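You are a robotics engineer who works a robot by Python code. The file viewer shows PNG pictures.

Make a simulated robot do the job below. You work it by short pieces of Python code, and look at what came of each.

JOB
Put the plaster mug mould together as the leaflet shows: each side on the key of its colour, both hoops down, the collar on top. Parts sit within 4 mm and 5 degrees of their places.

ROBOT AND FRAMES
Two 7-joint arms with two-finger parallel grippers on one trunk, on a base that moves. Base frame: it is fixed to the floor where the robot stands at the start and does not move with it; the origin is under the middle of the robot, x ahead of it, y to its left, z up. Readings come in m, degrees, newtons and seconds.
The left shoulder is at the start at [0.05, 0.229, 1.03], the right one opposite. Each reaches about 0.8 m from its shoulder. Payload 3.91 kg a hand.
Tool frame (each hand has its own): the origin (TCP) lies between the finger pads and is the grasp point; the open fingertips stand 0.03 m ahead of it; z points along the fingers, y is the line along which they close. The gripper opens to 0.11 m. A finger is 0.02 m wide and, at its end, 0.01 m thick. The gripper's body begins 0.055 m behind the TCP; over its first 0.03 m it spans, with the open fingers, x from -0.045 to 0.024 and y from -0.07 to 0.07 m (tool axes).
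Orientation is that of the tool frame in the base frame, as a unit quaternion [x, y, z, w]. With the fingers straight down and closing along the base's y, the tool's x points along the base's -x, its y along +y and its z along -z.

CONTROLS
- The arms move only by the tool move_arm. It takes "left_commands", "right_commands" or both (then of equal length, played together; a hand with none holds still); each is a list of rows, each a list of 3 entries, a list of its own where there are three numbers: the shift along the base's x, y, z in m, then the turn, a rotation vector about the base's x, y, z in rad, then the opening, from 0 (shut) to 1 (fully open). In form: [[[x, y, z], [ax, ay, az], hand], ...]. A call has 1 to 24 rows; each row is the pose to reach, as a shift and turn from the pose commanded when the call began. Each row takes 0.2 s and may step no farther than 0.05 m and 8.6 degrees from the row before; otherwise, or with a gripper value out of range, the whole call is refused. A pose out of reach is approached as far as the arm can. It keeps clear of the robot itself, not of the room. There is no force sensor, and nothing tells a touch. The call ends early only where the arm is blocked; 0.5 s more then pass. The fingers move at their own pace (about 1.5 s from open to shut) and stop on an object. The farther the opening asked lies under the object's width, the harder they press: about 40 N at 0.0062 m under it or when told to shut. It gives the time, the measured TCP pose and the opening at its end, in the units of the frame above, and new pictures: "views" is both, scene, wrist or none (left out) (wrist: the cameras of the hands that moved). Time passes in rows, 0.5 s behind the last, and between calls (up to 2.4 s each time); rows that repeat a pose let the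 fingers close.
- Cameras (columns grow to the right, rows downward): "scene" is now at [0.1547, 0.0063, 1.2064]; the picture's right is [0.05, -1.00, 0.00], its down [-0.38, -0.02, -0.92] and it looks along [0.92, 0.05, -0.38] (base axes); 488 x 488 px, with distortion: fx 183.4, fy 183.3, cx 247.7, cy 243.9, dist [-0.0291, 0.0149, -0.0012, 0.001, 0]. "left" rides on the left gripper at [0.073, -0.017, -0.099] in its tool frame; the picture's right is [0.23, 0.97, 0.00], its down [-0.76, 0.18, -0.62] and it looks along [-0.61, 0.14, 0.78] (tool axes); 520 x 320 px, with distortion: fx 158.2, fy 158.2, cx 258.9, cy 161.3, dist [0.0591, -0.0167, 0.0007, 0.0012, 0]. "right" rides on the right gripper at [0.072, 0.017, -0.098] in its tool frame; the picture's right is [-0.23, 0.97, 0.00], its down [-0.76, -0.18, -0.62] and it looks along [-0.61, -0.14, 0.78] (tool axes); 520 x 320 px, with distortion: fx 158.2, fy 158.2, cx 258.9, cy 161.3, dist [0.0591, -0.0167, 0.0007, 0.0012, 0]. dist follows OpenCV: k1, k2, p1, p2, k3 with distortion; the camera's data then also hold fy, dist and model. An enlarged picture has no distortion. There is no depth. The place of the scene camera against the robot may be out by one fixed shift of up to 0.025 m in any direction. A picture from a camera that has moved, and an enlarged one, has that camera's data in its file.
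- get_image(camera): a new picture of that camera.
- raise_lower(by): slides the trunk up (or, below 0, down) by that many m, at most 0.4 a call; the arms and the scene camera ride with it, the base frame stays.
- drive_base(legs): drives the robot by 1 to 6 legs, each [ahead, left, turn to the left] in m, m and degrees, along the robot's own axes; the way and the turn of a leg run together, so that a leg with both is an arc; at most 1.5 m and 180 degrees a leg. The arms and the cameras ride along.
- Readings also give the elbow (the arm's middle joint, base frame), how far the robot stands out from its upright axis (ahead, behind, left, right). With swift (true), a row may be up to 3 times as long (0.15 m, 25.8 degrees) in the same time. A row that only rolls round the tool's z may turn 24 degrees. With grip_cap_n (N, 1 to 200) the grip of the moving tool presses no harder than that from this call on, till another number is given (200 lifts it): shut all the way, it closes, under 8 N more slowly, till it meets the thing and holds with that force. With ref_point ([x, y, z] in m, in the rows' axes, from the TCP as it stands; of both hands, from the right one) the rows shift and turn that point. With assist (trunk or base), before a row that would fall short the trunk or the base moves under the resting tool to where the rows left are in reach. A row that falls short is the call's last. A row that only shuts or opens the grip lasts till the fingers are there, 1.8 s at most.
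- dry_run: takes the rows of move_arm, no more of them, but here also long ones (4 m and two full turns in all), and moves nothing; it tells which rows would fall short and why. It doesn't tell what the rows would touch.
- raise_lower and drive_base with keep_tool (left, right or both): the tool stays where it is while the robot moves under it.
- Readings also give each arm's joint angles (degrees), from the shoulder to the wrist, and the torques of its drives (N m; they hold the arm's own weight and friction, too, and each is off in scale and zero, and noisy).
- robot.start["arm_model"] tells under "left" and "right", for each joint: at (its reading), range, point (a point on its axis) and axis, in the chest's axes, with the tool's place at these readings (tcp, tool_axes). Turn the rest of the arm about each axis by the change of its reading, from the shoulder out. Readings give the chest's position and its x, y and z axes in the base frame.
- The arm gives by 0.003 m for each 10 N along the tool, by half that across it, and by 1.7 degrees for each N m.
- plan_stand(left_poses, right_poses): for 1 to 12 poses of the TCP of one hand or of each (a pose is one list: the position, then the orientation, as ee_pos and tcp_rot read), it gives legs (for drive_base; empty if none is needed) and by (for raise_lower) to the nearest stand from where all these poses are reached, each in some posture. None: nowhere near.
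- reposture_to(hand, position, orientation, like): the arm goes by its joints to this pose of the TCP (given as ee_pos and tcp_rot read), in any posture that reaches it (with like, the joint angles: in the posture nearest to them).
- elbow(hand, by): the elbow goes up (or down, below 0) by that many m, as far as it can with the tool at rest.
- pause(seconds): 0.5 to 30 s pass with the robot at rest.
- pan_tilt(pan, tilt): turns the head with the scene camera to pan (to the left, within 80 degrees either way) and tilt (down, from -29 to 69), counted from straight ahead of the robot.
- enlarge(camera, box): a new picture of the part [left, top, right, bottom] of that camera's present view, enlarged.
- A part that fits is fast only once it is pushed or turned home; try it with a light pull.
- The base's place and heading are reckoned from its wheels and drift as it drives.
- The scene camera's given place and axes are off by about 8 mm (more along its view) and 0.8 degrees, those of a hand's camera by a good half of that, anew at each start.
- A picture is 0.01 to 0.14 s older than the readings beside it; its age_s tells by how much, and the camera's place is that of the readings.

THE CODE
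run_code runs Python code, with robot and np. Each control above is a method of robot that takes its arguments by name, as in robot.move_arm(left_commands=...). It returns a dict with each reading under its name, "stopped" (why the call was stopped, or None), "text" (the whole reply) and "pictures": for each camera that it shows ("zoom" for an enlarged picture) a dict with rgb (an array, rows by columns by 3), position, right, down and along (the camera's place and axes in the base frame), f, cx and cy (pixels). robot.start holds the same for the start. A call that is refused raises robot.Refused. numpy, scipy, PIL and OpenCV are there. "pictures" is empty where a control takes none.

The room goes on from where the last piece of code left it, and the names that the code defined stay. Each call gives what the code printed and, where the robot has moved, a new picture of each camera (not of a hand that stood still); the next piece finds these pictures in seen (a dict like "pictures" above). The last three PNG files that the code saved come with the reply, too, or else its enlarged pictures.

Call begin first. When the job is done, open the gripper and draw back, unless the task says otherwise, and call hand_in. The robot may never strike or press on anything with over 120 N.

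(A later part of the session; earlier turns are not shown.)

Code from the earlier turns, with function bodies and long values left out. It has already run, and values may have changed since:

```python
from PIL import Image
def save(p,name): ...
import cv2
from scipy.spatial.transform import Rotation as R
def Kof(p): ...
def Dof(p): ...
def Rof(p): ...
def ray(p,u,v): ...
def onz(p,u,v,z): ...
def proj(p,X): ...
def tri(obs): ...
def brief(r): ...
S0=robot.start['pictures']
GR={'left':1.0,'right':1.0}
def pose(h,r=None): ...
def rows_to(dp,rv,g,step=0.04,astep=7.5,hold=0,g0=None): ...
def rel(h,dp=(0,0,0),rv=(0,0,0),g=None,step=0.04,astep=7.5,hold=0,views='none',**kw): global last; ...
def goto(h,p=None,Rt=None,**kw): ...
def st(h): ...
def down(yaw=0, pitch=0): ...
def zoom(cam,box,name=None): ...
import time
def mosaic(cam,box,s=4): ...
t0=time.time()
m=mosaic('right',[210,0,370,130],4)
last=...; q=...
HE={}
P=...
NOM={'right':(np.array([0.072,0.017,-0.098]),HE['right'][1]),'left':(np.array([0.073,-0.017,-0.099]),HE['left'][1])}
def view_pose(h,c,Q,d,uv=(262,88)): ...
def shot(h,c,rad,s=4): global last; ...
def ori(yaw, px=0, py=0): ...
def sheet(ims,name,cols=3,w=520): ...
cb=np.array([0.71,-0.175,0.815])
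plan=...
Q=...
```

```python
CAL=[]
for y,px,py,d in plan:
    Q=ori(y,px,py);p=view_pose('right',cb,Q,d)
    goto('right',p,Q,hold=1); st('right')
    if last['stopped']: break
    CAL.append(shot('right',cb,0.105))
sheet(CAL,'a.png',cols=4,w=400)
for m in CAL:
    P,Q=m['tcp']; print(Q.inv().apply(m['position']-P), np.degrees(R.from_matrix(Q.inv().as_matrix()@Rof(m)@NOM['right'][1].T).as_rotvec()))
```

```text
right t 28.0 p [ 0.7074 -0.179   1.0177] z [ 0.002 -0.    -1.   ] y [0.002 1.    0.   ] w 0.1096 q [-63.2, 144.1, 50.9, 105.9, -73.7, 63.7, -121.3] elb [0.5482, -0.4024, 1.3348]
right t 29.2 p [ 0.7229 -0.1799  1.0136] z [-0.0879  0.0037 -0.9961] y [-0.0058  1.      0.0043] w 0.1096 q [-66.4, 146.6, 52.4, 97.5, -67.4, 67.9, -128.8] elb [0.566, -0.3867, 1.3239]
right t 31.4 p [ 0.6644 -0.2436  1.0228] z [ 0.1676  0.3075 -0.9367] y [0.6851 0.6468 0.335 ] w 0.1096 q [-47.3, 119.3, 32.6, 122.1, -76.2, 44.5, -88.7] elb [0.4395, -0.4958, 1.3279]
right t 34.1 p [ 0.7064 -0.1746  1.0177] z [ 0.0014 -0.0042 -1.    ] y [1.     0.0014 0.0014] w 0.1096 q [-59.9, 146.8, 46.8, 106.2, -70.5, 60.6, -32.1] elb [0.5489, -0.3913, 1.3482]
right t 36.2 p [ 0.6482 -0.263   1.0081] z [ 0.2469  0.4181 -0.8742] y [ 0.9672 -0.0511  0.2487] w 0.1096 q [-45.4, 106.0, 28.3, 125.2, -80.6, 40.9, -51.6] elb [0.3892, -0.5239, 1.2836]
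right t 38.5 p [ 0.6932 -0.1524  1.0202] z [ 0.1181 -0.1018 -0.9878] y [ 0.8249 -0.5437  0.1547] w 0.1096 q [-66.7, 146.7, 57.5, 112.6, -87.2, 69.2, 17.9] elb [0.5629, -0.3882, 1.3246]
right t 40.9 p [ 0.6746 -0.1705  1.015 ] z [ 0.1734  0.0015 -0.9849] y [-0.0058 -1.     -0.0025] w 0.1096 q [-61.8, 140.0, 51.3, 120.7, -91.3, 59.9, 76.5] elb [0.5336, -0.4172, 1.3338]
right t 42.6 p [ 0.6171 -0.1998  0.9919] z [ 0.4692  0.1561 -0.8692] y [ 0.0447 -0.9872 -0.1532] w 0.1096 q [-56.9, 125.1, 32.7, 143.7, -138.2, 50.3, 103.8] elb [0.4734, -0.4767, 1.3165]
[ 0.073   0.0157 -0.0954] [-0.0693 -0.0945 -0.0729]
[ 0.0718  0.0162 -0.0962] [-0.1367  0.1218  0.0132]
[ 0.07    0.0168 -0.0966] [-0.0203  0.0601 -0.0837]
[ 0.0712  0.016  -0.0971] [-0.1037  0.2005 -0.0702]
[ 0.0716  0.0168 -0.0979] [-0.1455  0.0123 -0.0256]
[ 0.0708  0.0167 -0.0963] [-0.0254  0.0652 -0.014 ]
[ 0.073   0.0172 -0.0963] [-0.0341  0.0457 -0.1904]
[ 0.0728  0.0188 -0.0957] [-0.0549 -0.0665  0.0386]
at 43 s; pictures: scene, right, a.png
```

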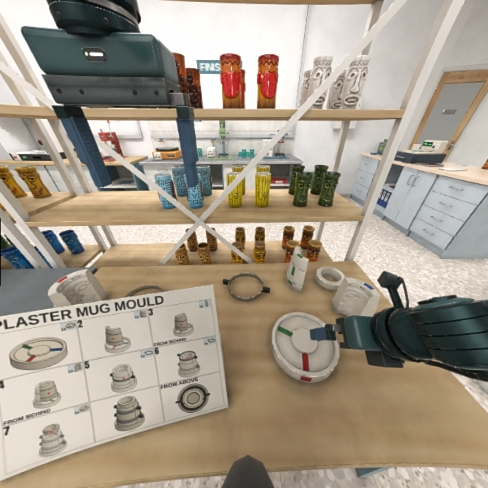

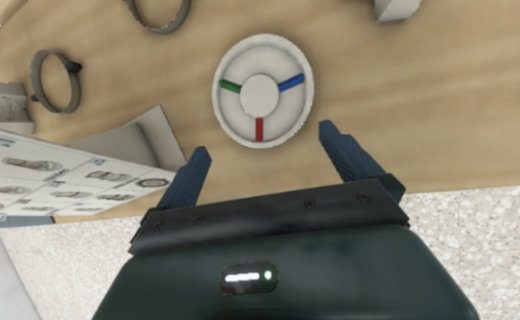

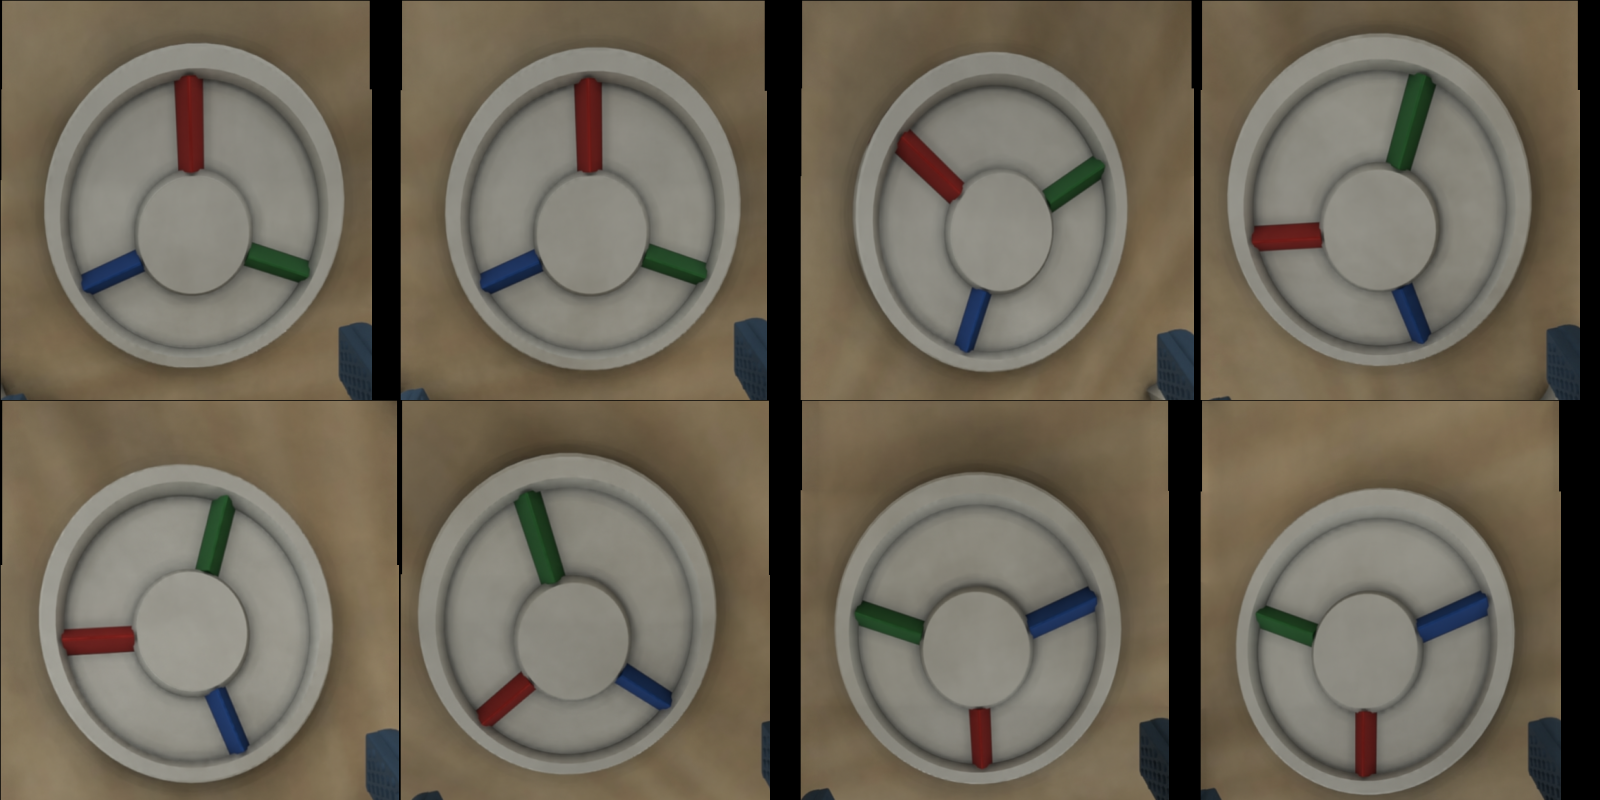

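```python
from scipy.optimize import least_squares
from scipy.ndimage import map_coordinates,gaussian_filter,gaussian_filter1d
CORR={'right':np.zeros(6),'left':np.zeros(6),'scene':np.zeros(6)}   # camera-frame shift(m), rotvec
def cam(p,c=None):
    c=CORR[p.get('cam','scene')] if c is None else c
    M=Rof(p);U,_,Vt=np.linalg.svd(M);M=U@Vt
    return np.array(p['position'])+M@c[:3], M@R.from_rotvec(c[3:]).as_matrix()
def pj(p,X,c=None):
    o,M=cam(p,c);Y=(np.atleast_2d(X)-o)@M
    return np.stack([p['f']*Y[:,0]/Y[:,2]+p['cx'],p['f']*Y[:,1]/Y[:,2]+p['cy']],1)
def cray(p,u,v):
    o,M=cam(p);d=M@np.array([(u-p['cx'])/p['f'],(v-p['cy'])/p['f'],1.]);return o,d/np.linalg.norm(d)
def cz(p,u,v,z):
    o,d=cray(p,u,v);return o+d*(z-o[2])/d[2]
def ctri(obs):
    A=np.zeros((3,3));b=np.zeros(3);rs=[]
    for p,u,v in obs:
        o,d=cray(p,u,v);M=np.eye(3)-np.outer(d,d);A+=M;b+=M@o;rs.append((o,M))
    X=np.linalg.solve(A,b)
    return X,[round(float(np.linalg.norm(M@(X-o))),4) for o,M in rs]
def chan(p,k):
    key='_'+k
    if key not in p:
        a=np.asarray(p['rgb']).astype(np.float32);s=a.sum(2)+30
        if k=='lum': c=np.log(s)*100
        elif k=='wood': c=(a[...,0]-a[...,2])/s*500
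        elif k=='sat': c=(a.max(2)-a.min(2))/s*300
        p[key]=gaussian_filter(c,0.8)
    return p[key]
def edges(p,X,T,k,rng,sign=0,thr=0.5):
    uv=pj(p,X);t=pj(p,X+T*1e-4)-uv;t/=np.linalg.norm(t,axis=1)[:,None]+1e-12;n=np.stack([t[:,1],-t[:,0]],1)
    s=np.arange(-rng-2,rng+2.01,0.5);C=chan(p,k)
    prof=0
    for a in (-2,0,2):
        P=uv[:,None]+n[:,None]*s[None,:,None]+a*t[:,None]
        prof=prof+map_coordinates(C,[P[...,1],P[...,0]],order=1,mode='nearest')/3
    g=gaussian_filter1d(prof,1.5,axis=1,order=1)*2
    g=np.abs(g) if sign==0 else g*sign
    g=g[:,3:-3];s=s[3:-3]
    i=g[:,1:-1].argmax(1)+1;j=np.arange(len(X));a,b,c=g[j,i-1],g[j,i],g[j,i+1]
    off=s[i]+0.25*(a-c)/np.minimum(a-2*b+c,-1e-9)
    H,W=C.shape
    ok=(b>thr)&(b>=a)&(b>=c)&(uv[:,0]>rng+4)&(uv[:,1]>rng+4)&(uv[:,0]<W-rng-4)&(uv[:,1]<H-rng-4)
    return uv+n*off[:,None],n,ok
def circ(c,r,z,a0=0,a1=360,n=72):
    a=np.radians(np.linspace(a0,a1,n,endpoint=(a1-a0)<360));return np.stack([c[0]+r*np.cos(a),c[1]+r*np.sin(a),z+0*a],1),np.stack([-np.sin(a),np.cos(a),0*a],1)
def seg(A,B,n=10):
    A=np.array(A,float);B=np.array(B,float);return A+(B-A)*np.linspace(0,1,n)[:,None],np.tile((B-A)/np.linalg.norm(B-A),(n,1))
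def draw(p,curves,col=(255,255,0),im=None):
    im=np.ascontiguousarray(np.asarray(p['rgb']).copy()) if im is None else im
    for c in curves:
        X=c[0] if isinstance(c,tuple) else c
        for u,v in pj(p,X):
            if abs(u)<1e4 and abs(v)<1e4: cv2.circle(im,(int(round(u*16)),int(round(v*16))),14,col,-1,cv2.LINE_AA,4)
    return im
def ortho(p,c,z,half=0.11,n=660):
    g=(np.arange(n)-(n-1)/2)*2*half/n
    X=np.stack([c[0]-g[:,None]+0*g[None],c[1]-g[None]+0*g[:,None],np.full((n,n),z)],-1).reshape(-1,3)
    uv=pj(p,X).reshape(n,n,2).astype(np.float32)
    return cv2.remap(np.asarray(p['rgb']),uv[...,0],uv[...,1],cv2.INTER_CUBIC)
def colmask(p,c):
    a=np.asarray(p['rgb']).astype(int);r,g,b=a[...,0],a[...,1],a[...,2]
    return {'r':(r>1.8*g)&(r>1.8*b)&(r>50),'g':(g>1.3*r)&(g>1.3*b)&(g>35),'b':(b>1.6*g)&(b>2*r)&(b>45)}[c]
def blob(p,c):
    n,l,s,ce=cv2.connectedComponentsWithStats(colmask(p,c).astype(np.uint8));i=1+s[1:,4].argmax();return ce[i]
ks={c:ctri([(m,*blob(m,c)) for m in CAL]) for c in 'rgb'}
for c in ks: print(c,ks[c])
c0=np.mean([ks[c][0] for c in ks],0);print(c0)
Image.fromarray(ortho(CAL[0],c0,c0[2])).save('a.png')
```

```text
r (array([ 0.6484, -0.1611,  0.8218]), [0.0051, 0.0063, 0.0058, 0.0012, 0.0073, 0.0025, 0.0044, 0.0065])
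g (array([ 0.7326, -0.1214,  0.8235]), [0.0047, 0.0058, 0.0055, 0.0019, 0.0065, 0.002, 0.0043, 0.0078])
b (array([ 0.7139, -0.2264,  0.8227]), [0.0054, 0.0067, 0.0054, 0.0018, 0.007, 0.0017, 0.0044, 0.0078])
[ 0.6983 -0.1697  0.8227]
at 43 s; pictures: a.png
```

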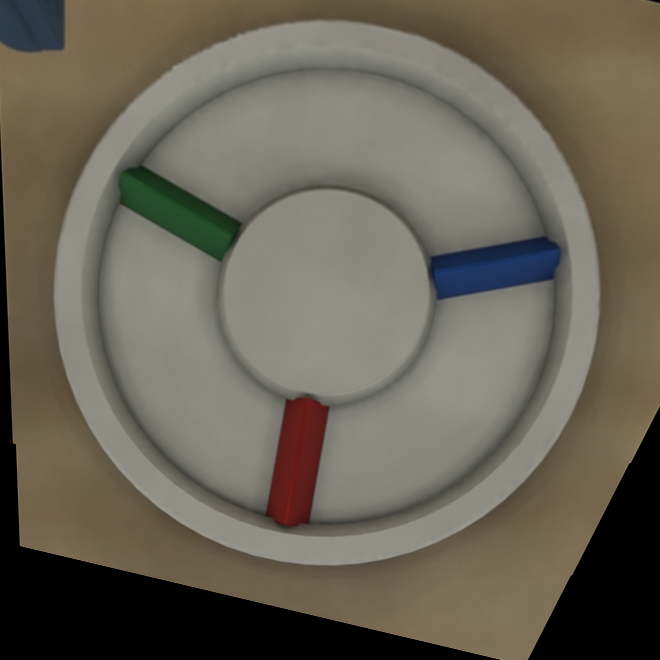

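```python
B=[[blob(m,c) for c in 'rgb'] for m in CAL]
def res(x):
    X=x[6:].reshape(3,3)
    return np.concatenate([(pj(m,X,x[:6])-np.array(b)).ravel() for m,b in zip(CAL,B)]+[x[:3]/0.004,x[3:6]/0.01])
s=least_squares(res,np.r_[np.zeros(6),np.concatenate([ks[c][0] for c in 'rgb'])]);print(s.x,np.sqrt(np.mean(s.fun**2)))
CORR['right']=s.x[:6].copy();K3=s.x[6:].reshape(3,3);c0=K3.mean(0);print(c0,np.degrees(np.arctan2(*(K3-c0)[:,1::-1].T)),np.linalg.norm(K3-c0,axis=1))
# base params: cx,cy,yaw(red), Ro, zrim, Ri, Rboss, zboss, zfloor, keyhalf
def base_curves(b):
    c=b[:2];out=[(*circ(c,b[3],b[4]),'wood',0),(*circ(c,b[5],b[4]),'lum',0)]
    for k in range(3):
        a=b[2]+k*2*np.pi/3;e=np.array([np.cos(a),np.sin(a),0]);t=np.array([-e[1],e[0],0]);o=np.array([c[0],c[1],b[8]])
        for sg in (-1,1): out.append((*seg(o+e*0.043+t*sg*b[9],o+e*0.066+t*sg*b[9],8),'sat',0))
    return out
bp=np.array([c0[0],c0[1],np.arctan2(*(K3-c0)[0,1::-1]),0.087,c0[2]+0.012,0.078,0.035,c0[2]+0.004,c0[2]-0.002,0.007])
sheet([draw(m,base_curves(bp)) for m in CAL],'a.png',cols=4,w=400)
```

```text
[ 0.0002  0.0028 -0.0016  0.0262 -0.0021 -0.0028  0.6473 -0.1576  0.8097
  0.7353 -0.1158  0.8123  0.716  -0.2258  0.8102] 1.4937491505449072
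[ 0.6995 -0.1664  0.8107] [170.4258  54.7693 -74.4717] [0.053  0.0619 0.0616]
at 43 s; pictures: a.png
```

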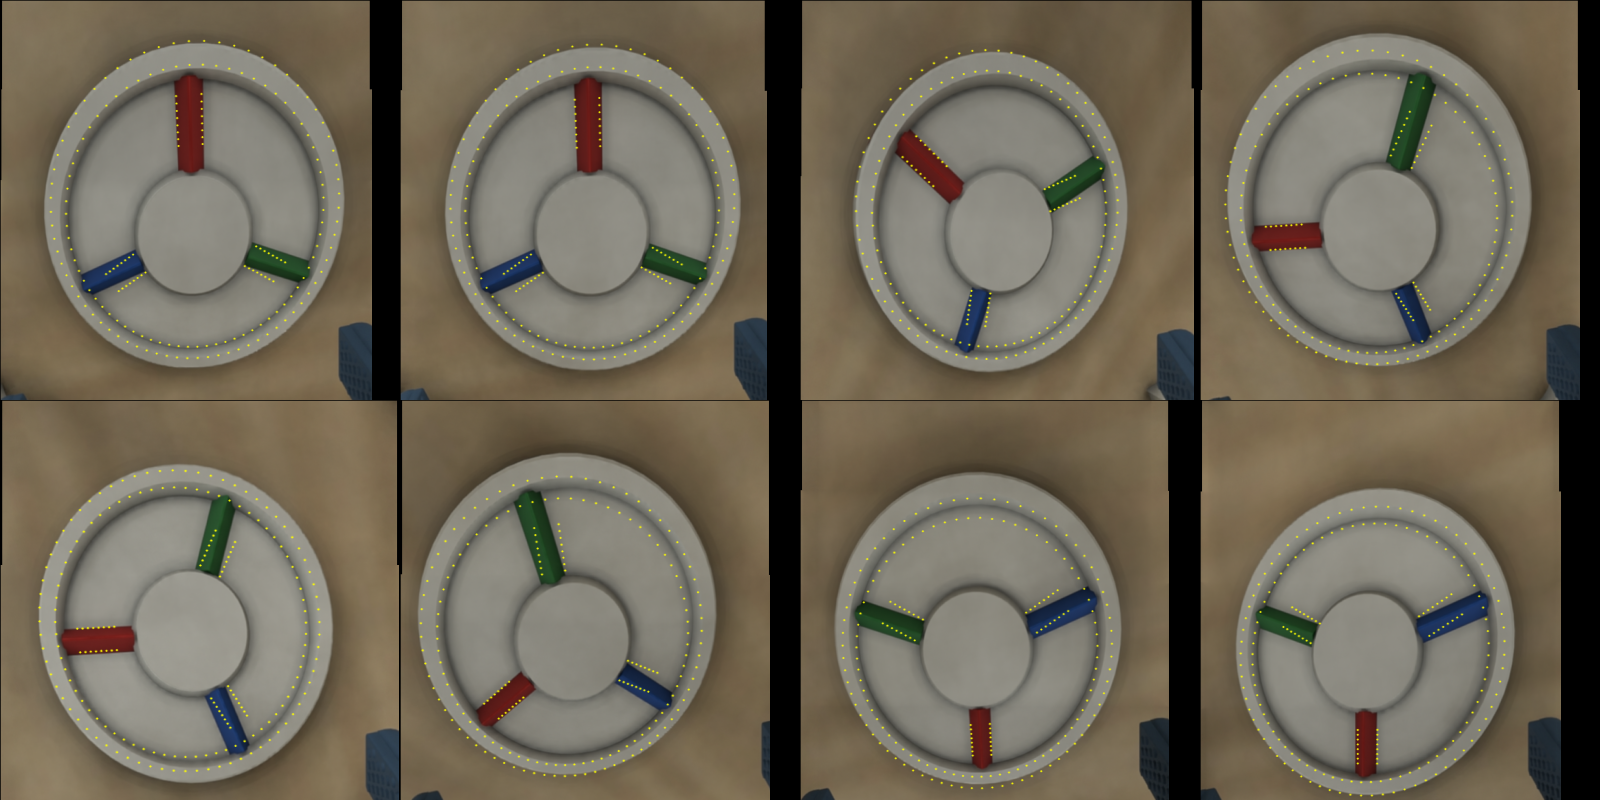

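```python
def base_curves(b):
    c=b[:2];out=[(*circ(c,b[3],b[4]),'wood',0),(*circ(c,b[5],b[4]),'lum',1)]
    for a in (b[2],b[2]+b[6],b[2]+b[7]):
        e=np.array([np.cos(a),np.sin(a),0]);t=np.array([-e[1],e[0],0]);o=np.array([c[0],c[1],b[8]])
        for sg in (-1,1): out.append((*seg(o+e*0.043+t*sg*b[9],o+e*0.068+t*sg*b[9],10),'sat',0))
    return out
def fit(views,curves,x0,free,rngs=(20,10,5,3),calib=(),prior=None,vis=None,verbose=True,fs=0.7):
    x=np.array(x0,float);free=list(free);xin=x.copy()
    for rng in rngs:
        obs=[]
        for p in views:
            o=[]
            for ci,(X,T,k,sg) in enumerate(curves(x) if not vis else curves(x,p)):
                e,n,ok=edges(p,X,T,k,rng,sg)
                if vis: ok&=vis(p,X,ci,x)
                o.append((e,n,ok))
            obs.append(o)
        def res(y,parts=False):
            xx=x.copy();xx[free]=y[:len(free)];cs={h:y[len(free)+6*i:len(free)+6*i+6] for i,h in enumerate(calib)}
            C=curves(xx) if not vis else None;out=[]
            for p,o in zip(views,obs):
                CC=C if not vis else curves(xx,p)
                out.append(np.concatenate([((pj(p,c[0],cs.get(p.get('cam')))-e)*n).sum(1)[ok] for c,(e,n,ok) in zip(CC,o)]))
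            if parts: return out
            for h in cs: out+= [cs[h][:3]/0.004,cs[h][3:]/0.01]
            if prior is not None: out.append(prior(xx))
            return np.concatenate(out)
        s=least_squares(res,np.concatenate([x[free]]+[CORR[h] for h in calib]),loss='soft_l1' if rng>6 else 'cauchy',f_scale=max(fs,rng/6),x_scale='jac')
        x[free]=s.x[:len(free)]
        for i,h in enumerate(calib): CORR[h]=s.x[len(free)+6*i:len(free)+6*i+6].copy()
    if verbose: print('median res',[(round(float(np.median(np.abs(o))),2),len(o)) for o in res(s.x,True)])
    return x
bp=np.array([0.704,-0.167,np.radians(170.5),0.091,0.823,0.081,np.radians(110),np.radians(-110),0.809,0.007])
f0=lambda b:[c for i,c in enumerate(base_curves(b)) if i!=1]
bp=fit(CAL,f0,bp,[0,1,2,3,4,6,7,8,9],calib=['right']);print(bp,np.degrees(bp[[2,6,7]]),CORR['right'])
sheet([draw(m,base_curves(bp)) for m in CAL],'a.png',cols=4,w=450)
```

```text
median res [(0.4, 132), (0.31, 132), (1.11, 66), (0.38, 132), (0.77, 129), (0.53, 132), (0.43, 132), (2.41, 132)]
[ 0.7062 -0.1675  2.9347  0.0937  0.814   0.081   1.9153 -1.9203  0.807
  0.0073] [ 168.1482  109.7359 -110.0241] [-0.0028 -0.0056 -0.0034  0.002  -0.0087  0.0356]
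at 43 s; pictures: a.png
```

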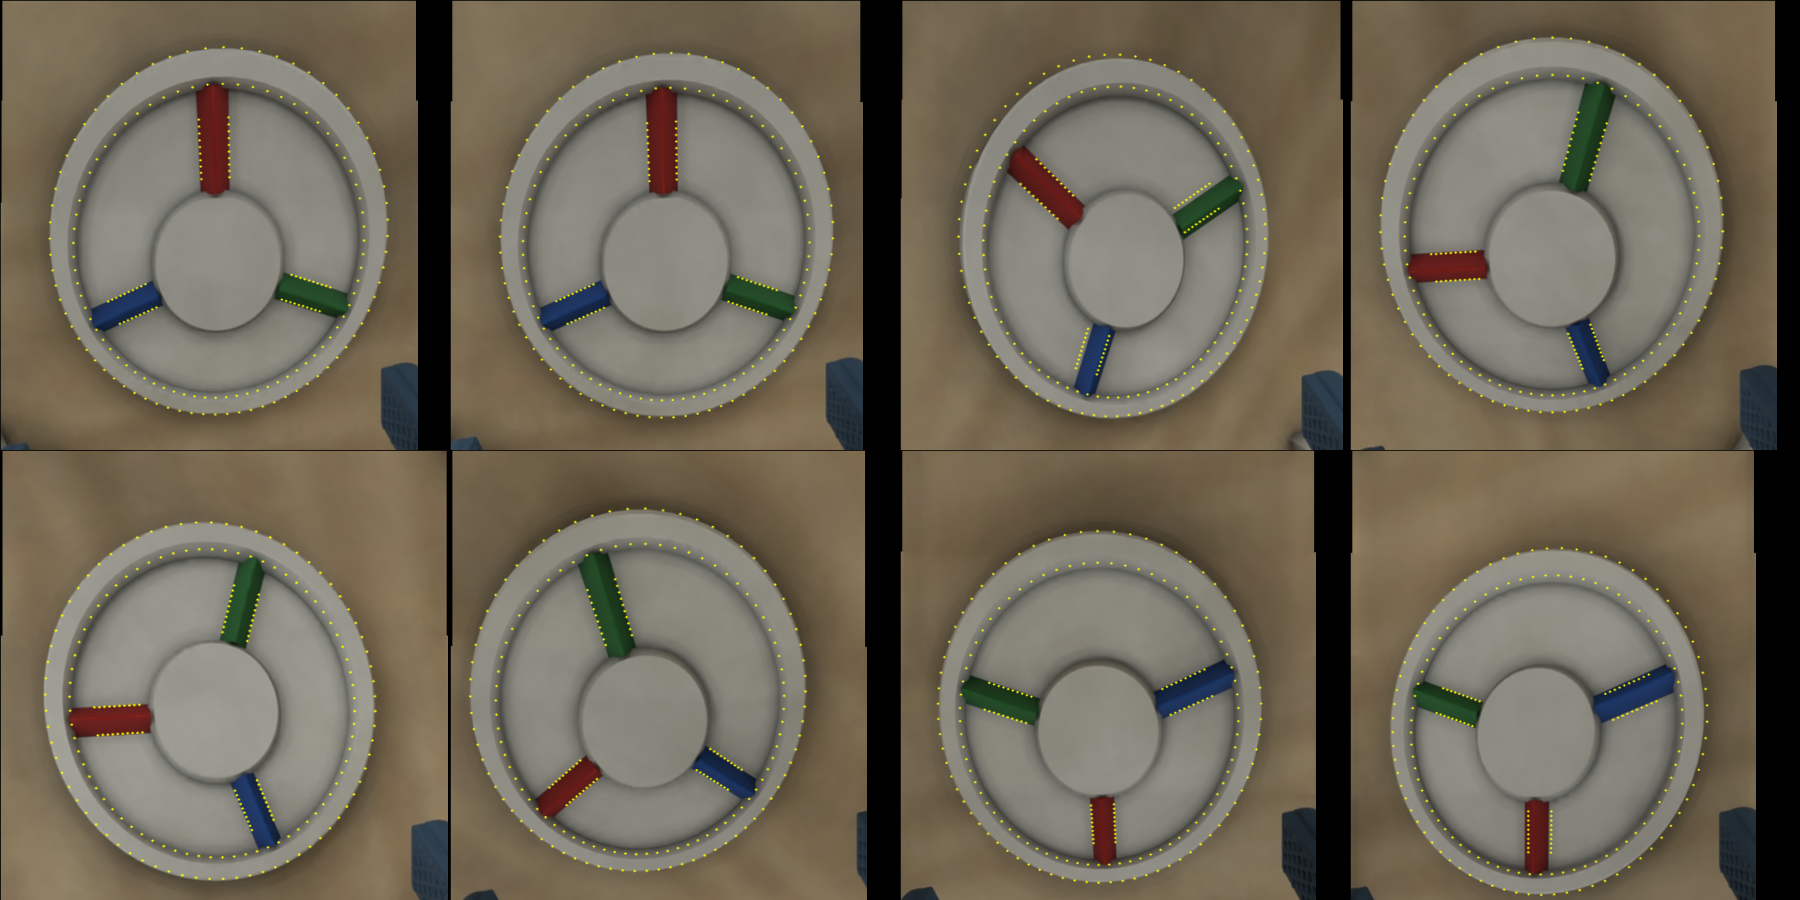

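```python
def dry(h,p,Q):
    p0,R0=pose(h);rows=[[list(map(float,np.array(p)-p0)),list(map(float,(Q*R0.inv()).as_rotvec())),GR[h]]]
    return robot.dry_run(**{h+'_commands':rows})
cb=np.array([0.705,-0.167,0.815])
plan2=[((-100,20,20),(0.30,(262,60))),((-60,10,25),(0.33,(130,90))),((0,10,0),(0.33,(400,70))),((0,15,10),(0.30,(262,140))),((-30,0,0),(0.32,(100,80))),((25,5,15),(0.33,(270,130))),((-90,0,0),(0.33,(420,60)))]
for o,(d,uv) in plan2:
    Q=ori(*o);p=view_pose('right',cb,Q,d,uv);print(o,p)
r=dry('right',p,Q);print(r.keys(),r['text'])
r=dry('right',[0.785,-0.18,1.0],ori(0,-22,0));print({k:v for k,v in r.items()})
```

```text
(-100, 20, 20) [ 0.6203 -0.268   0.9718]
(-60, 10, 25) [ 0.8646 -0.1961  1.009 ]
(0, 10, 0) [ 0.6653 -0.3712  0.9709]
(0, 15, 10) [ 0.5869 -0.1799  0.9481]
(-30, 0, 0) [ 0.8704 -0.0296  0.9506]
(25, 5, 15) [ 0.6175 -0.253   0.9859]
(-90, 0, 0) [ 0.4851 -0.1647  0.9664]
dict_keys(['stopped', 'text', 'right hand would fall short', 'pictures']) right hand would fall short: row 1 (row 1: joint 4 at its end (1 is at the shoulder); short by 0.132 m and 88.0 degrees; the last pose is in reach with the trunk moved by -0.25 m; with assist the robot looks for a place from which the rows are in reach)
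{'stopped': None, 'text': 'right hand would fall short: row 1 (row 1: joint 1, 2 at its end (1 is at the shoulder); short by 0.052 m and 54.0 degrees; another posture of the arm reaches the last pose; with assist the robot looks for a place from which the rows are in reach)', 'right hand would fall short': 'row 1 (row 1: joint 1, 2 at its end (1 is at the shoulder); short by 0.052 m and 54.0 degrees; another posture of the arm reaches the last pose; with assist the robot looks for a place from which the rows are in reach)', 'pictures': {}}
at 43 s; pictures: scene
```

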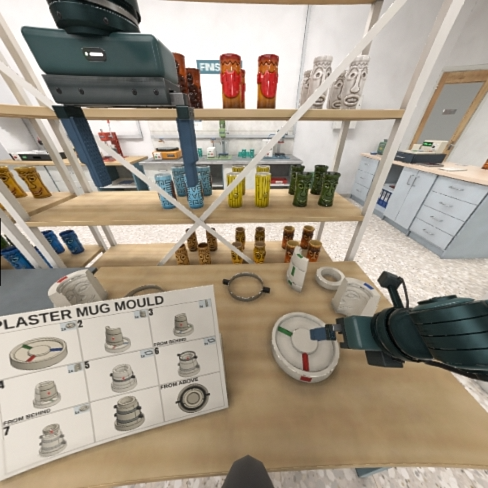

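```python
AM=robot.start['arm_model']
def chest(r=None):
    r=r or last;return np.array(r['chest position']),np.array(r['chest axes']).T
def fk(h,q,ch=None):
    a=AM[h];Rr=np.eye(3);t=np.zeros(3);pts=[];axs=[]
    for i in range(7):
        p=np.array(a['point'][i]);w=np.array(a['axis'][i]);w=w/np.linalg.norm(w)
        pts.append(Rr@p+t);axs.append(Rr@w)
        th=np.radians(q[i]-a['at'][i]);Kx=np.array([[0,-w[2],w[1]],[w[2],0,-w[0]],[-w[1],w[0],0]]);Ri=np.eye(3)+np.sin(th)*Kx+(1-np.cos(th))*Kx@Kx
        t=t+Rr@(p-Ri@p);Rr=Rr@Ri
    c,C=ch or chest()
    return c+C@(Rr@np.array(a['tcp'])+t),C@Rr@np.array(a['tool_axes']).T,c+np.array(pts)@C.T,np.array(axs)@C.T
def ik(h,p,Q,q0,ch=None,it=80,center=0.0):
    rg=np.array(AM[h]['range']);q=np.clip(np.array(q0,float),rg[:,0],rg[:,1]);M=Q.as_matrix();mid=rg.mean(1);hw=(rg[:,1]-rg[:,0])/2
    for k in range(it):
        P,Rm,pts,axs=fk(h,q,ch);e=np.r_[p-P,0.3*R.from_matrix(M@Rm.T).as_rotvec()]
        if np.linalg.norm(e)<2e-4 and (center==0 or k>it-20): break
        J=np.vstack([np.cross(axs,P-pts).T,0.3*axs.T]);Ji=J.T@np.linalg.inv(J@J.T+1e-4*np.eye(6))
        dq=np.degrees(Ji@e)
        if center and k<it-25: dq+=(np.eye(7)-Ji@J)@(-center*((q-mid)/hw)**5*20)
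        dq*=min(1,15/(np.abs(dq).max()+1e-9));q=np.clip(q+dq,rg[:,0],rg[:,1])
    return q,np.linalg.norm(e),np.minimum(q-rg[:,0],rg[:,1]-q).min(),pts
for m in CAL:
    P,Rm,_,_=fk('right',m['last']['right_joint angles'],chest(m['last']));Pc=np.array(m['position'])-Rm@NOM['right'][0]
    print(1000*(m['tcp'][0]-P),1000*(Pc-P),np.degrees(R.from_matrix(m['tcp'][1].as_matrix()@Rm.T).as_rotvec()),np.degrees(R.from_matrix(Rof(m)@NOM['right'][1].T@Rm.T).as_rotvec()))
for p,Q in [([0.70,-0.2,1.02],down(0)),([0.70,-0.2,1.02],down(-90)),([0.8,-0.38,0.95],down(0)),([0.85,-0.2,1.0],down(0))]:
    for q0 in ([-60,140,50,100,-70,65,-120],[80,40,-90,90,60,80,0],[80,40,90,90,-60,80,0],[30,80,-20,90,0,80,0],[60,60,-50,90,0,-80,0]):
        q,e,mg,pts=ik('right',np.array(p),Q,q0,center=1.0);print(p,q.round(0),round(e,4),round(mg),pts[3])
```

```text
[-2.0929 -0.1248  0.238 ] [-2.9007 -1.474  -2.2685] [ 0.0485  0.09   -0.0204] [ 0.1174 -0.0049  0.0524]
[-2.3757  0.0817 -0.7742] [-2.3054 -0.9079 -2.469 ] [0.0475 0.0483 0.1012] [0.182  0.1708 0.0766]
[-1.3278 -0.4386  0.4607] [ 0.0788 -1.6043 -1.2087] [ 0.0637 -0.0847 -0.0551] [ 0.1052 -0.0855  0.0413]
[ 1.3437  0.1219 -0.0491] [ 0.7242 -0.6386 -1.0828] [-0.0691  0.0993 -0.1351] [ 0.1315 -0.0035 -0.064 ]
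[-0.4537  0.5403  1.0425] [-0.4872  0.3682  0.7145] [-0.0507  0.0866  0.09  ] [-0.0366 -0.0566  0.0547]
[1.0641 1.0612 0.8689] [ 0.3913  0.124  -0.9162] [-0.0263 -0.0014 -0.0419] [ 0.0116 -0.0566 -0.0174]
[-0.7674 -0.8489 -0.3233] [ 0.531  -1.0468 -1.8153] [-0.1075  0.0295 -0.1935] [-0.1747 -0.0161 -0.0121]
[-0.8104  1.2804  0.4924] [ 0.8519 -0.2343 -1.3933] [ 0.0307 -0.1352  0.0282] [-0.0024 -0.0617 -0.0211]
[0.7, -0.2, 1.02] [ -58.  143.   44.  108.  -71.   60. -125.] 0.0 4 [ 0.5352 -0.4052  1.3553]
[0.7, -0.2, 1.02] [  36.   -8.    2.  112.  164.  115. -172.] 0.2263 0 [ 0.5097 -0.1895  0.9943]
[0.7, -0.2, 1.02] [ 41. -23.  23. 111. 121. 115. 138.] 0.1725 0 [ 0.5162 -0.1164  1.0256]
[0.7, -0.2, 1.02] [  93.   48.  -98.  108.  -90.   84. -120.] 0.0 31 [ 0.5324 -0.4478  1.2396]
[0.7, -0.2, 1.02] [ 90.  48. -94. 108.  89. -86.  60.] 0.0 29 [ 0.5319 -0.4485  1.2295]
[0.7, -0.2, 1.02] [-57. 144.  42. 108. -70.  59. -35.] 0.0 3 [ 0.5351 -0.4024  1.3592]
[0.7, -0.2, 1.02] [ 93.  48. -98. 108. -90.  84. -30.] 0.0 31 [ 0.5324 -0.4478  1.2407]
[0.7, -0.2, 1.02] [ 92.  48. -96. 108. -90.  85. -30.] 0.0 30 [ 0.5322 -0.4481  1.2359]
[0.7, -0.2, 1.02] [ 93.  48. -98. 108. -90.  84. -30.] 0.0 31 [ 0.5324 -0.4478  1.2398]
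[0.7, -0.2, 1.02] [ 86.  48. -89. 108.  87. -89. 150.] 0.0 22 [ 0.5312 -0.4488  1.2153]
[0.8, -0.38, 0.95] [ -66.  143.   26.   71.  -49.   53. -170.] 0.0203 0 [ 0.5502 -0.4086  1.317 ]
[0.8, -0.38, 0.95] [ 76.  52. -84.  71.  83. -83.  20.] 0.0 32 [ 0.5133 -0.4607  1.1813]
[0.8, -0.38, 0.95] [ 89. -17. 107.  71.  85.  74. 126.] 0.0 6 [ 0.6139 -0.1584  1.2217]
[0.8, -0.38, 0.95] [  81.   52.  -92.   71.  -92.   79. -160.] 0.0 12 [ 0.516  -0.461   1.1965]
[0.8, -0.38, 0.95] [ 74.  51. -80.  71.  81. -84.  19.] 0.0 31 [ 0.5123 -0.4601  1.175 ]
[0.85, -0.2, 1.0] [ -66.  147.   49.   67.  -60.   66. -148.] 0.1242 0 [ 0.5615 -0.3864  1.3273]
[0.85, -0.2, 1.0] [ 86.  28. -90.  63.  88. -86.  35.] 0.0 29 [ 0.5942 -0.3568  1.2096]
[0.85, -0.2, 1.0] [108. -23. 137.  63.  55.  65. 157.] 0.0291 0 [ 0.5932 -0.1219  1.3054]
[0.85, -0.2, 1.0] [  89.   28.  -96.   63.  -88.   84. -145.] 0.0 27 [ 0.5952 -0.3562  1.2225]
[0.85, -0.2, 1.0] [ 85.  28. -88.  63.  86. -87.  35.] 0.0 28 [ 0.5939 -0.3568  1.2056]
at 43 s; pictures: none, as the robot has not moved
```

```python
def rel(h,dp=(0,0,0),rv=(0,0,0),g=None,step=0.04,astep=7.5,hold=0,views='none',**kw):
    global last
    if g is not None: GR[h]=g
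    dp=np.array(dp,float);rv=np.array(rv,float);p0,R0=pose(h)
    n=max(1,int(np.ceil(np.linalg.norm(dp)/step)),int(np.ceil(np.degrees(np.linalg.norm(rv))/astep)))
    k=int(np.ceil(n/(24-hold)))
    for i in range(k):
        rows=rows_to(dp/k,rv/k,GR[h],step,astep,hold if i==k-1 else 0)
        last=robot.move_arm(**{h+'_commands':rows},views=views if i==k-1 else 'none',**kw)
        bad=[(kk,v) for kk,v in last.items() if 'short' in kk or 'block' in kk]
        if last['stopped'] or bad:
            print('STOPPED',last['stopped'],bad); st(h); raise RuntimeError('move stopped')
    p1,R1_=pose(h)
    if 'ref_point' not in kw and (np.linalg.norm(p1-p0-dp)>0.007 or np.degrees((R1_*(R.from_rotvec(rv)*R0).inv()).magnitude())>2.5):
        print('OFF TARGET',p1-p0-dp,last['text']); raise RuntimeError('off target')
    return last
goto('right',[0.62,-0.38,1.12],ori(-150,10,0)); st('right')
q,e,mg,pts=ik('right',np.array([0.66,-0.38,1.12]),down(-90),[93,48,-98,108,-90,84,-30],center=1.0);print(q,e,mg)
last=robot.reposture_to(hand='right',position=[0.66,-0.38,1.12],orientation=list(map(float,down(-90).as_quat())),like=list(map(float,q)));st('right');print(last['stopped'])
```

```text
right t 44.7 p [ 0.6173 -0.3801  1.1188] z [ 0.1773  0.0003 -0.9842] y [ 0.4941 -0.8648  0.0888] w 0.1096 q [4.9, 115.4, -3.2, 124.2, -72.8, 69.0, 1.2] elb [0.3168, -0.5094, 1.3621]
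[105.2997  75.7527 -92.5414 108.6334 -82.431  100.4222 -56.7194] 2.377235052986806e-16 14.577808745557377
right t 48.7 p [ 0.661  -0.3799  1.1204] z [ 0.     -0.0057 -1.    ] y [1. 0. 0.] w 0.1096 q [102.9, 75.8, -91.1, 108.9, -83.3, 99.9, -56.5] elb [0.4025, -0.5283, 1.2558]
None
at 49 s; pictures: scene, right
```

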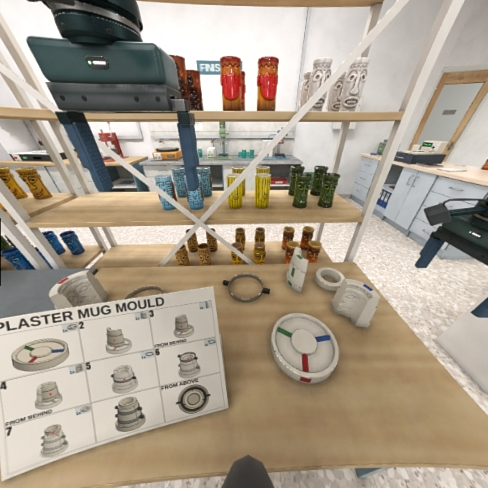

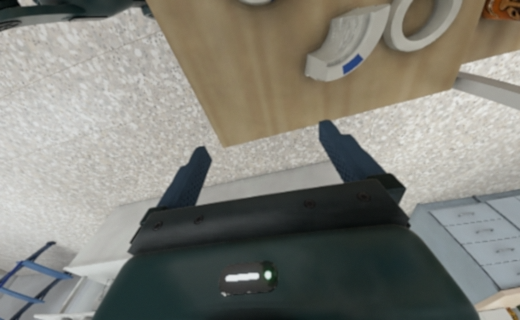

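```python
def go(h,p=None,Q=None,check=True,**kw):
    p0,R0=pose(h);p=p0 if p is None else np.array(p,float);Q=R0 if Q is None else Q
    if check:
        r=dry(h,p,Q);bad=[v for k,v in r.items() if 'would fall short' in k and v and 'row' in str(v)]
        if bad: print('DRY',r['text']); return False
    goto(h,p,Q,**kw); return True
def wide(h,s=3,box=(20,0,500,200)):
    global last
    last=robot.pause(seconds=0.5)
    p=robot.get_image(camera=h)['pictures'][h];m=mosaic(h,box,s);m['last']={k:v for k,v in last.items() if k not in('pictures','text')};m['raw']=p;return m
W=[]
for p,o in [((0.66,-0.38,1.05),(-20,5,0)),((0.61,-0.25,1.0),(0,15,0)),((0.80,-0.34,1.04),(0,5,0)),((0.90,-0.25,1.06),(0,10,0)),((0.87,-0.10,1.05),(-20,10,0)),((0.86,-0.15,1.05),(-90,5,0)),((0.86,-0.28,1.05),(-180,5,0)),((0.76,-0.40,1.04),(-270,0,10))]:
    if go('right',p,ori(*o),hold=1):
        st('right');W.append(wide('right'))
print([m['rgb'].shape for m in W])
def vsheet(ims,name,cols=2,w=900):
    T=[cv2.resize(np.asarray(m['rgb'] if isinstance(m,dict) else m),(w,int(w*0.43)),interpolation=cv2.INTER_AREA) for m in ims]
    while len(T)%cols:T.append(T[0]*0)
    Image.fromarray(np.vstack([np.hstack(T[i:i+cols]) for i in range(0,len(T),cols)])).save(name)
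vsheet(W,'a.png')
```

```text
right t 51.0 p [ 0.6584 -0.3791  1.0505] z [ 0.0838  0.0036 -0.9965] y [0.3379 0.9406 0.0318] w 0.1096 q [92.2, 80.1, -91.6, 114.4, -91.9, 86.1, -126.1] elb [0.3824, -0.5336, 1.2398]
right t 52.9 p [ 0.6112 -0.2527  0.9997] z [ 0.2618  0.0037 -0.9651] y [0.0015 1.     0.0042] w 0.1096 q [89.0, 71.3, -101.3, 138.0, -113.6, 76.4, -109.9] elb [0.432, -0.5158, 1.2288]
right t 55.2 p [ 0.8    -0.3403  1.0392] z [ 0.082  -0.0038 -0.9966] y [-0.0058  1.     -0.0042] w 0.1096 q [92.6, 53.1, -95.3, 82.3, -90.5, 83.0, -151.3] elb [0.513, -0.4649, 1.2449]
right t 57.1 p [ 0.899  -0.2499  1.0611] z [ 0.1773 -0.002  -0.9842] y [ 0.0002  1.     -0.002 ] w 0.1096 q [92.7, 30.1, -93.0, 57.6, -91.8, 80.9, -152.4] elb [0.5888, -0.371, 1.2482]
right t 59.0 p [ 0.8686 -0.0994  1.0496] z [ 0.1703  0.0018 -0.9854] y [0.3424 0.9376 0.0609] w 0.1096 q [91.9, 16.9, -93.4, 63.2, -94.2, 81.4, -113.1] elb [0.6088, -0.3043, 1.2466]
right t 62.1 p [ 0.8616 -0.1487  1.0494] z [ 0.0862 -0.0042 -0.9963] y [0.9963 0.0016 0.0862] w 0.1096 q [93.4, 22.0, -94.7, 63.2, -89.0, 84.7, -49.2] elb [0.6042, -0.3313, 1.2481]
right t 65.9 p [ 0.8606 -0.2813  1.0511] z [ 0.0839 -0.0001 -0.9965] y [-0.002  -1.     -0.0001] w 0.1096 q [93.1, 37.1, -93.9, 65.0, -89.2, 84.9, 27.7] elb [0.5705, -0.4011, 1.2423]
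right t 69.5 p [ 0.7598 -0.398   1.0402] z [-0.0039  0.1677 -0.9858] y [-1.      0.0039  0.0046] w 0.1096 q [93.9, 63.4, -96.1, 80.5, -78.5, 85.1, 106.5] elb [0.467, -0.4974, 1.2377]
[(604, 1450, 3), (604, 1450, 3), (604, 1450, 3), (604, 1450, 3), (604, 1450, 3), (604, 1450, 3), (604, 1450, 3), (604, 1450, 3)]
at 70 s; pictures: scene, right, a.png
```

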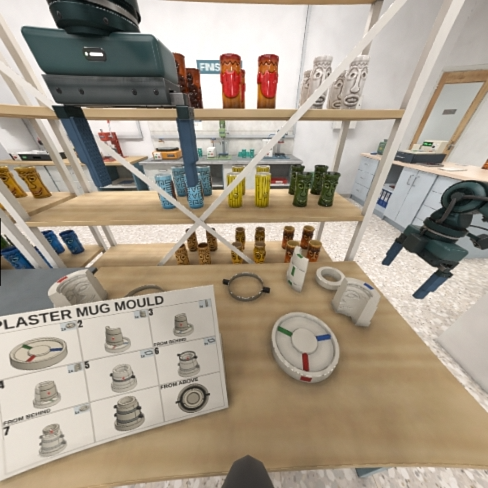

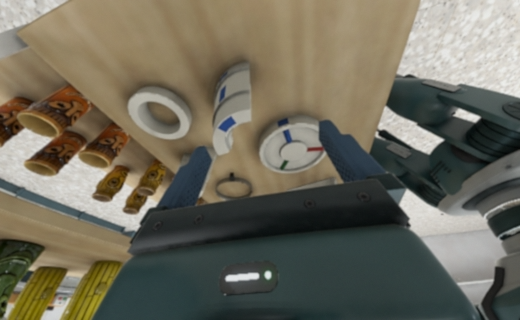

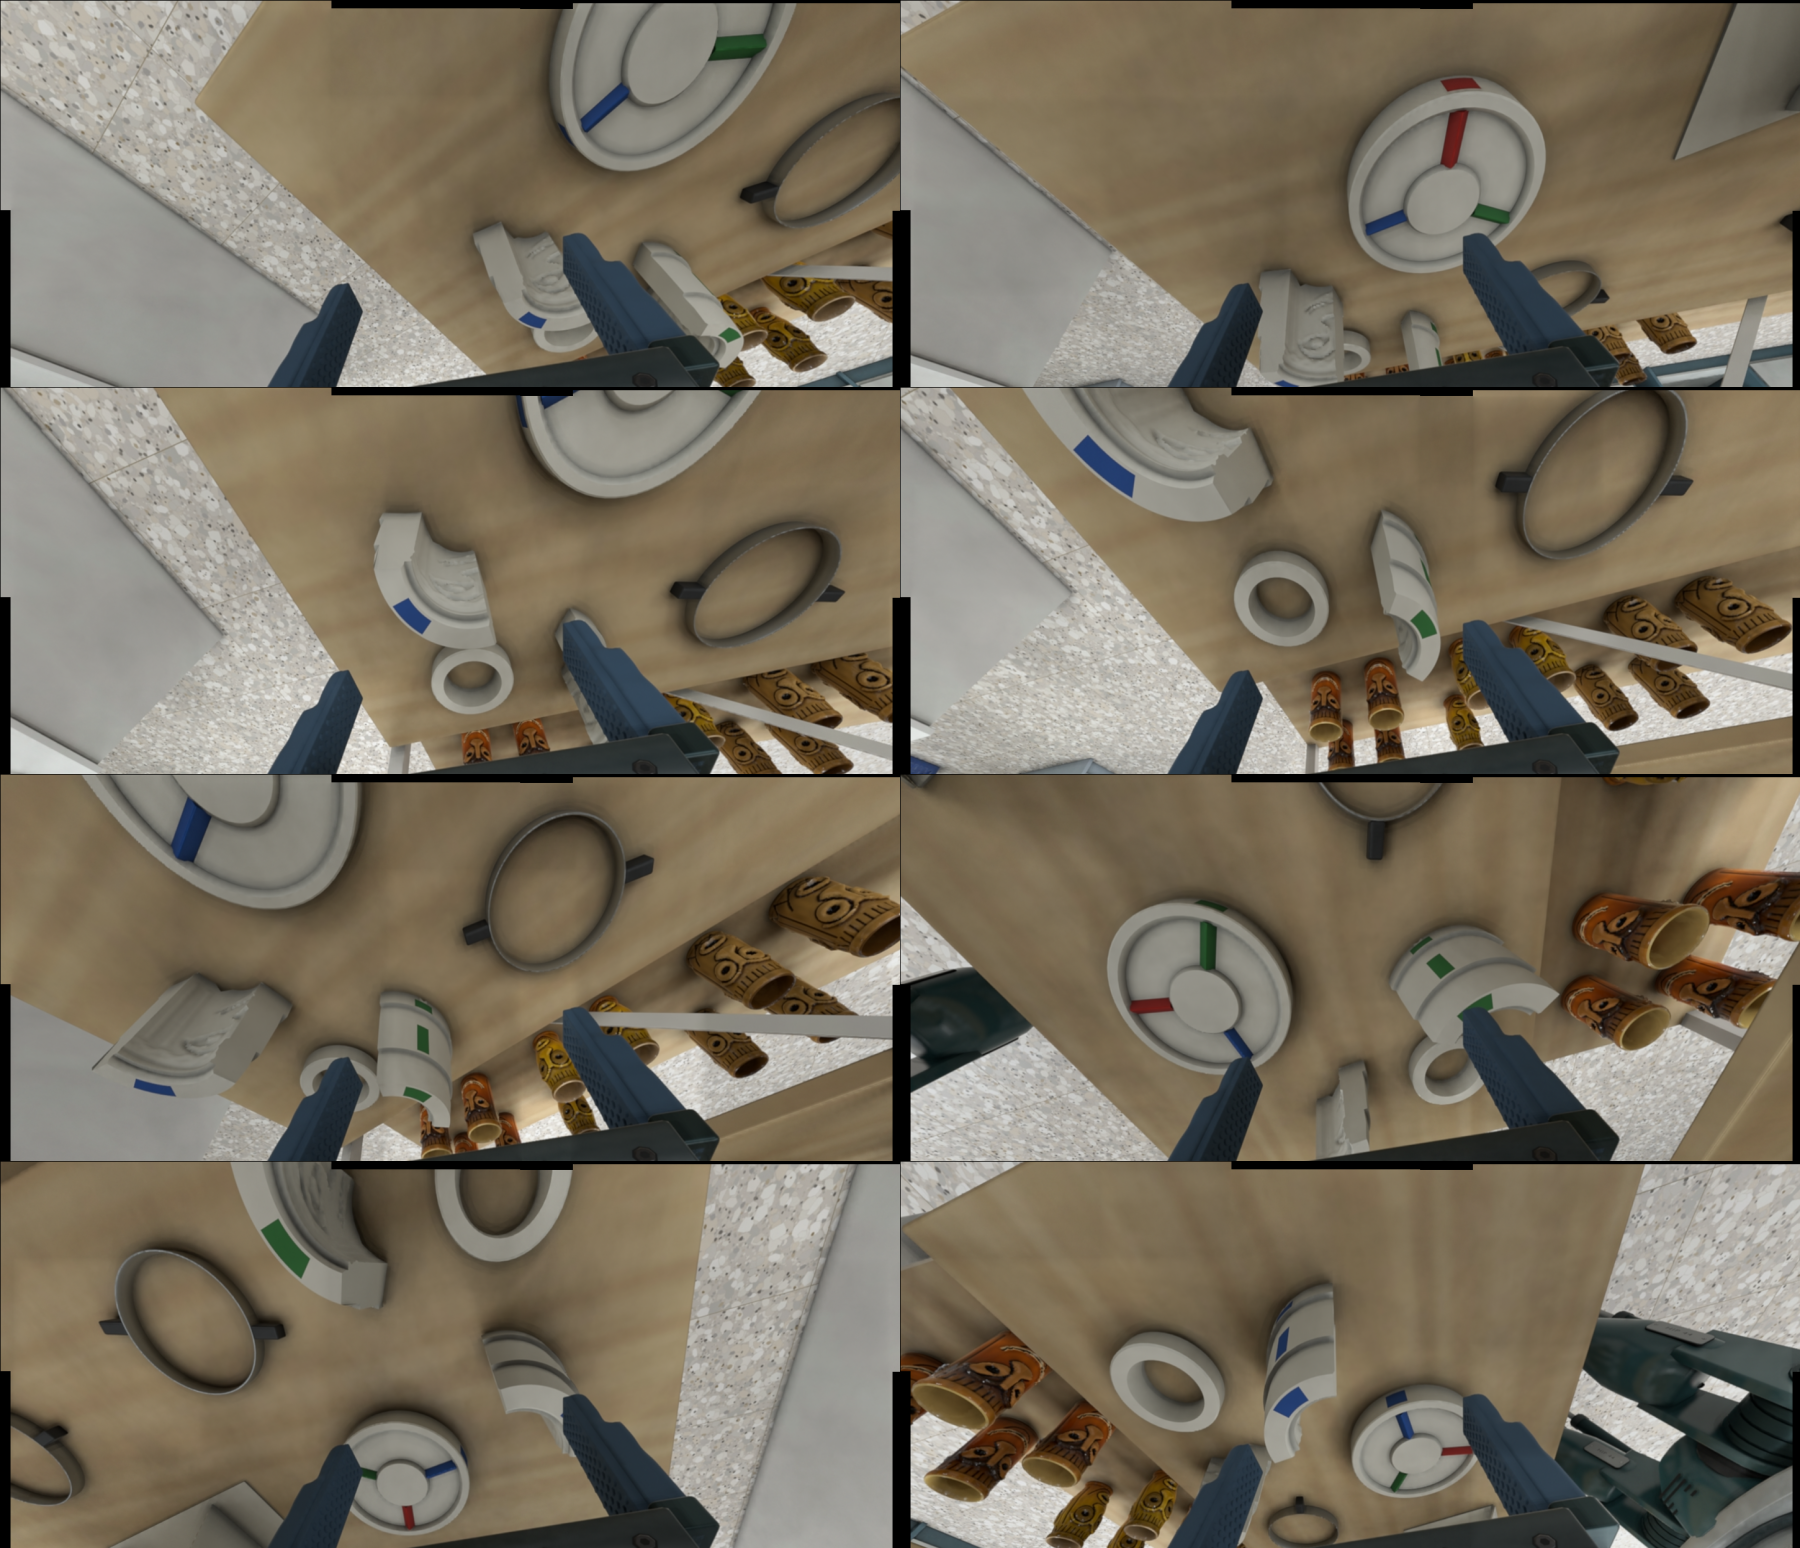

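```python
def blobs(p,c,amin=60):
    n,l,s,ce=cv2.connectedComponentsWithStats(colmask(p,c).astype(np.uint8));return [(ce[i],s[i,4]) for i in range(1,n) if s[i,4]>amin]
sx=1450/900;sy=604/387
def near(p,c,uv):
    b=blobs(p,c);i=np.argmin([np.linalg.norm(x[0]-uv) for x in b]);return b[i][0]
def wuv(i,x,y): return np.array([(x-900*(i%2))*sx,(y-387*(i//2))*sy])
OB={'bt':('b',[(0,532,320),(2,412,616),(3,1103,468),(4,153,1087),(7,1290,1401)]),
'gt':('g',[(0,730,335),(3,1424,624),(4,416,1095),(6,284,1250)]),
'rk':('r',[(1,1455,138),(5,1150,1006),(6,408,1516)]),
'bk':('b',[(0,605,108),(1,1385,222),(6,440,1469),(7,1405,1424)]),
'gk':('g',[(0,738,46),(1,1490,214),(5,1208,945)])}
obs=[];names=list(OB);ALL=W+CAL
for k,(c,l) in OB.items():
    for i,x,y in l: obs.append((i,names.index(k),near(W[i],c,wuv(i,x,y)),1.0 if k[1]=='t' else 2.5))
for i,b in enumerate(B):
    for k,uv in zip(('rk','gk','bk'),b): obs.append((8+i,names.index(k),uv,2.0))
CORR['right']=np.zeros(6)
X0=np.array([ctri([(ALL[i],*uv) for i,j,uv,s in obs if j==k])[0] for k in range(len(names))]);print(X0)
def res(x):
    X=x[6:6+3*len(names)].reshape(-1,3);D=x[6+3*len(names):].reshape(-1,6)
    return np.concatenate([(pj(ALL[i],X[j],x[:6]+D[i])[0]-uv)/s for i,j,uv,s in obs]+[x[:3]/0.004,x[3:6]/0.008,(D[:,:3]/0.0008).ravel(),(D[:,3:]/0.0015).ravel()])
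s=least_squares(res,np.r_[np.zeros(6),X0.ravel(),np.zeros(6*len(ALL))],x_scale='jac');print(s.x[:6],s.x[6:21].reshape(-1,3),2*s.cost)
print(np.sqrt(np.diag(np.linalg.inv(s.jac.T@s.jac)))[:12]);print((s.x[21:].reshape(-1,6)*1000).round(1))
CORR['right']=s.x[:6].copy()
```

```text
[[ 0.8174 -0.3704  0.9288]
 [ 0.9652 -0.1975  0.9314]
 [ 0.649  -0.1614  0.8183]
 [ 0.7158 -0.2279  0.818 ]
 [ 0.7355 -0.1211  0.8176]]
[-0.0013 -0.0024 -0.01    0.0023  0.0006 -0.0004] [[ 0.8119 -0.3721  0.9288]
 [ 0.9668 -0.1948  0.9282]
 [ 0.6463 -0.157   0.81  ]
 [ 0.7162 -0.2265  0.8103]
 [ 0.7361 -0.1146  0.8112]] 28.774148340267836
[0.0012 0.0015 0.0015 0.0037 0.0034 0.0029 0.0006 0.0006 0.0018 0.0009
 0.0007 0.0018]
[[-0.4 -0.4  0.2  0.2 -0.4 -0.5]
 [ 0.2 -0.2 -0.2  0.3  0.2  0. ]
 [ 0.2 -0.3 -0.1  0.3  0.1  0.1]
 [-0.2  0.3 -0.2 -0.1 -0.1 -0.4]
 [-0.6 -0.3 -0.   0.4 -0.6  0.1]
 [-0.4 -0.2 -0.3  0.3 -0.5 -0.1]
 [ 0.  -0.3 -0.4  0.3 -0.   0.2]
 [-0.3  0.4 -0.  -0.3 -0.2 -0.1]
 [ 0.5  0.5  0.2 -0.6  0.5  0.2]
 [ 0.1  0.6  0.3 -0.7  0.2  0.1]
 [-0.5 -0.6 -0.4  0.8 -0.6 -0.2]
 [ 0.2  0.5  0.3 -0.6  0.2  0.1]
 [ 0.6 -0.3 -0.1  0.3  0.6  0.3]
 [ 0.3 -0.2  0.   0.2  0.3  0.1]
 [-0.2  0.4  0.1 -0.4 -0.2 -0.1]
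 [ 0.5  0.2  0.  -0.2  0.5  0.2]]
at 70 s; pictures: none, as the robot has not moved
```

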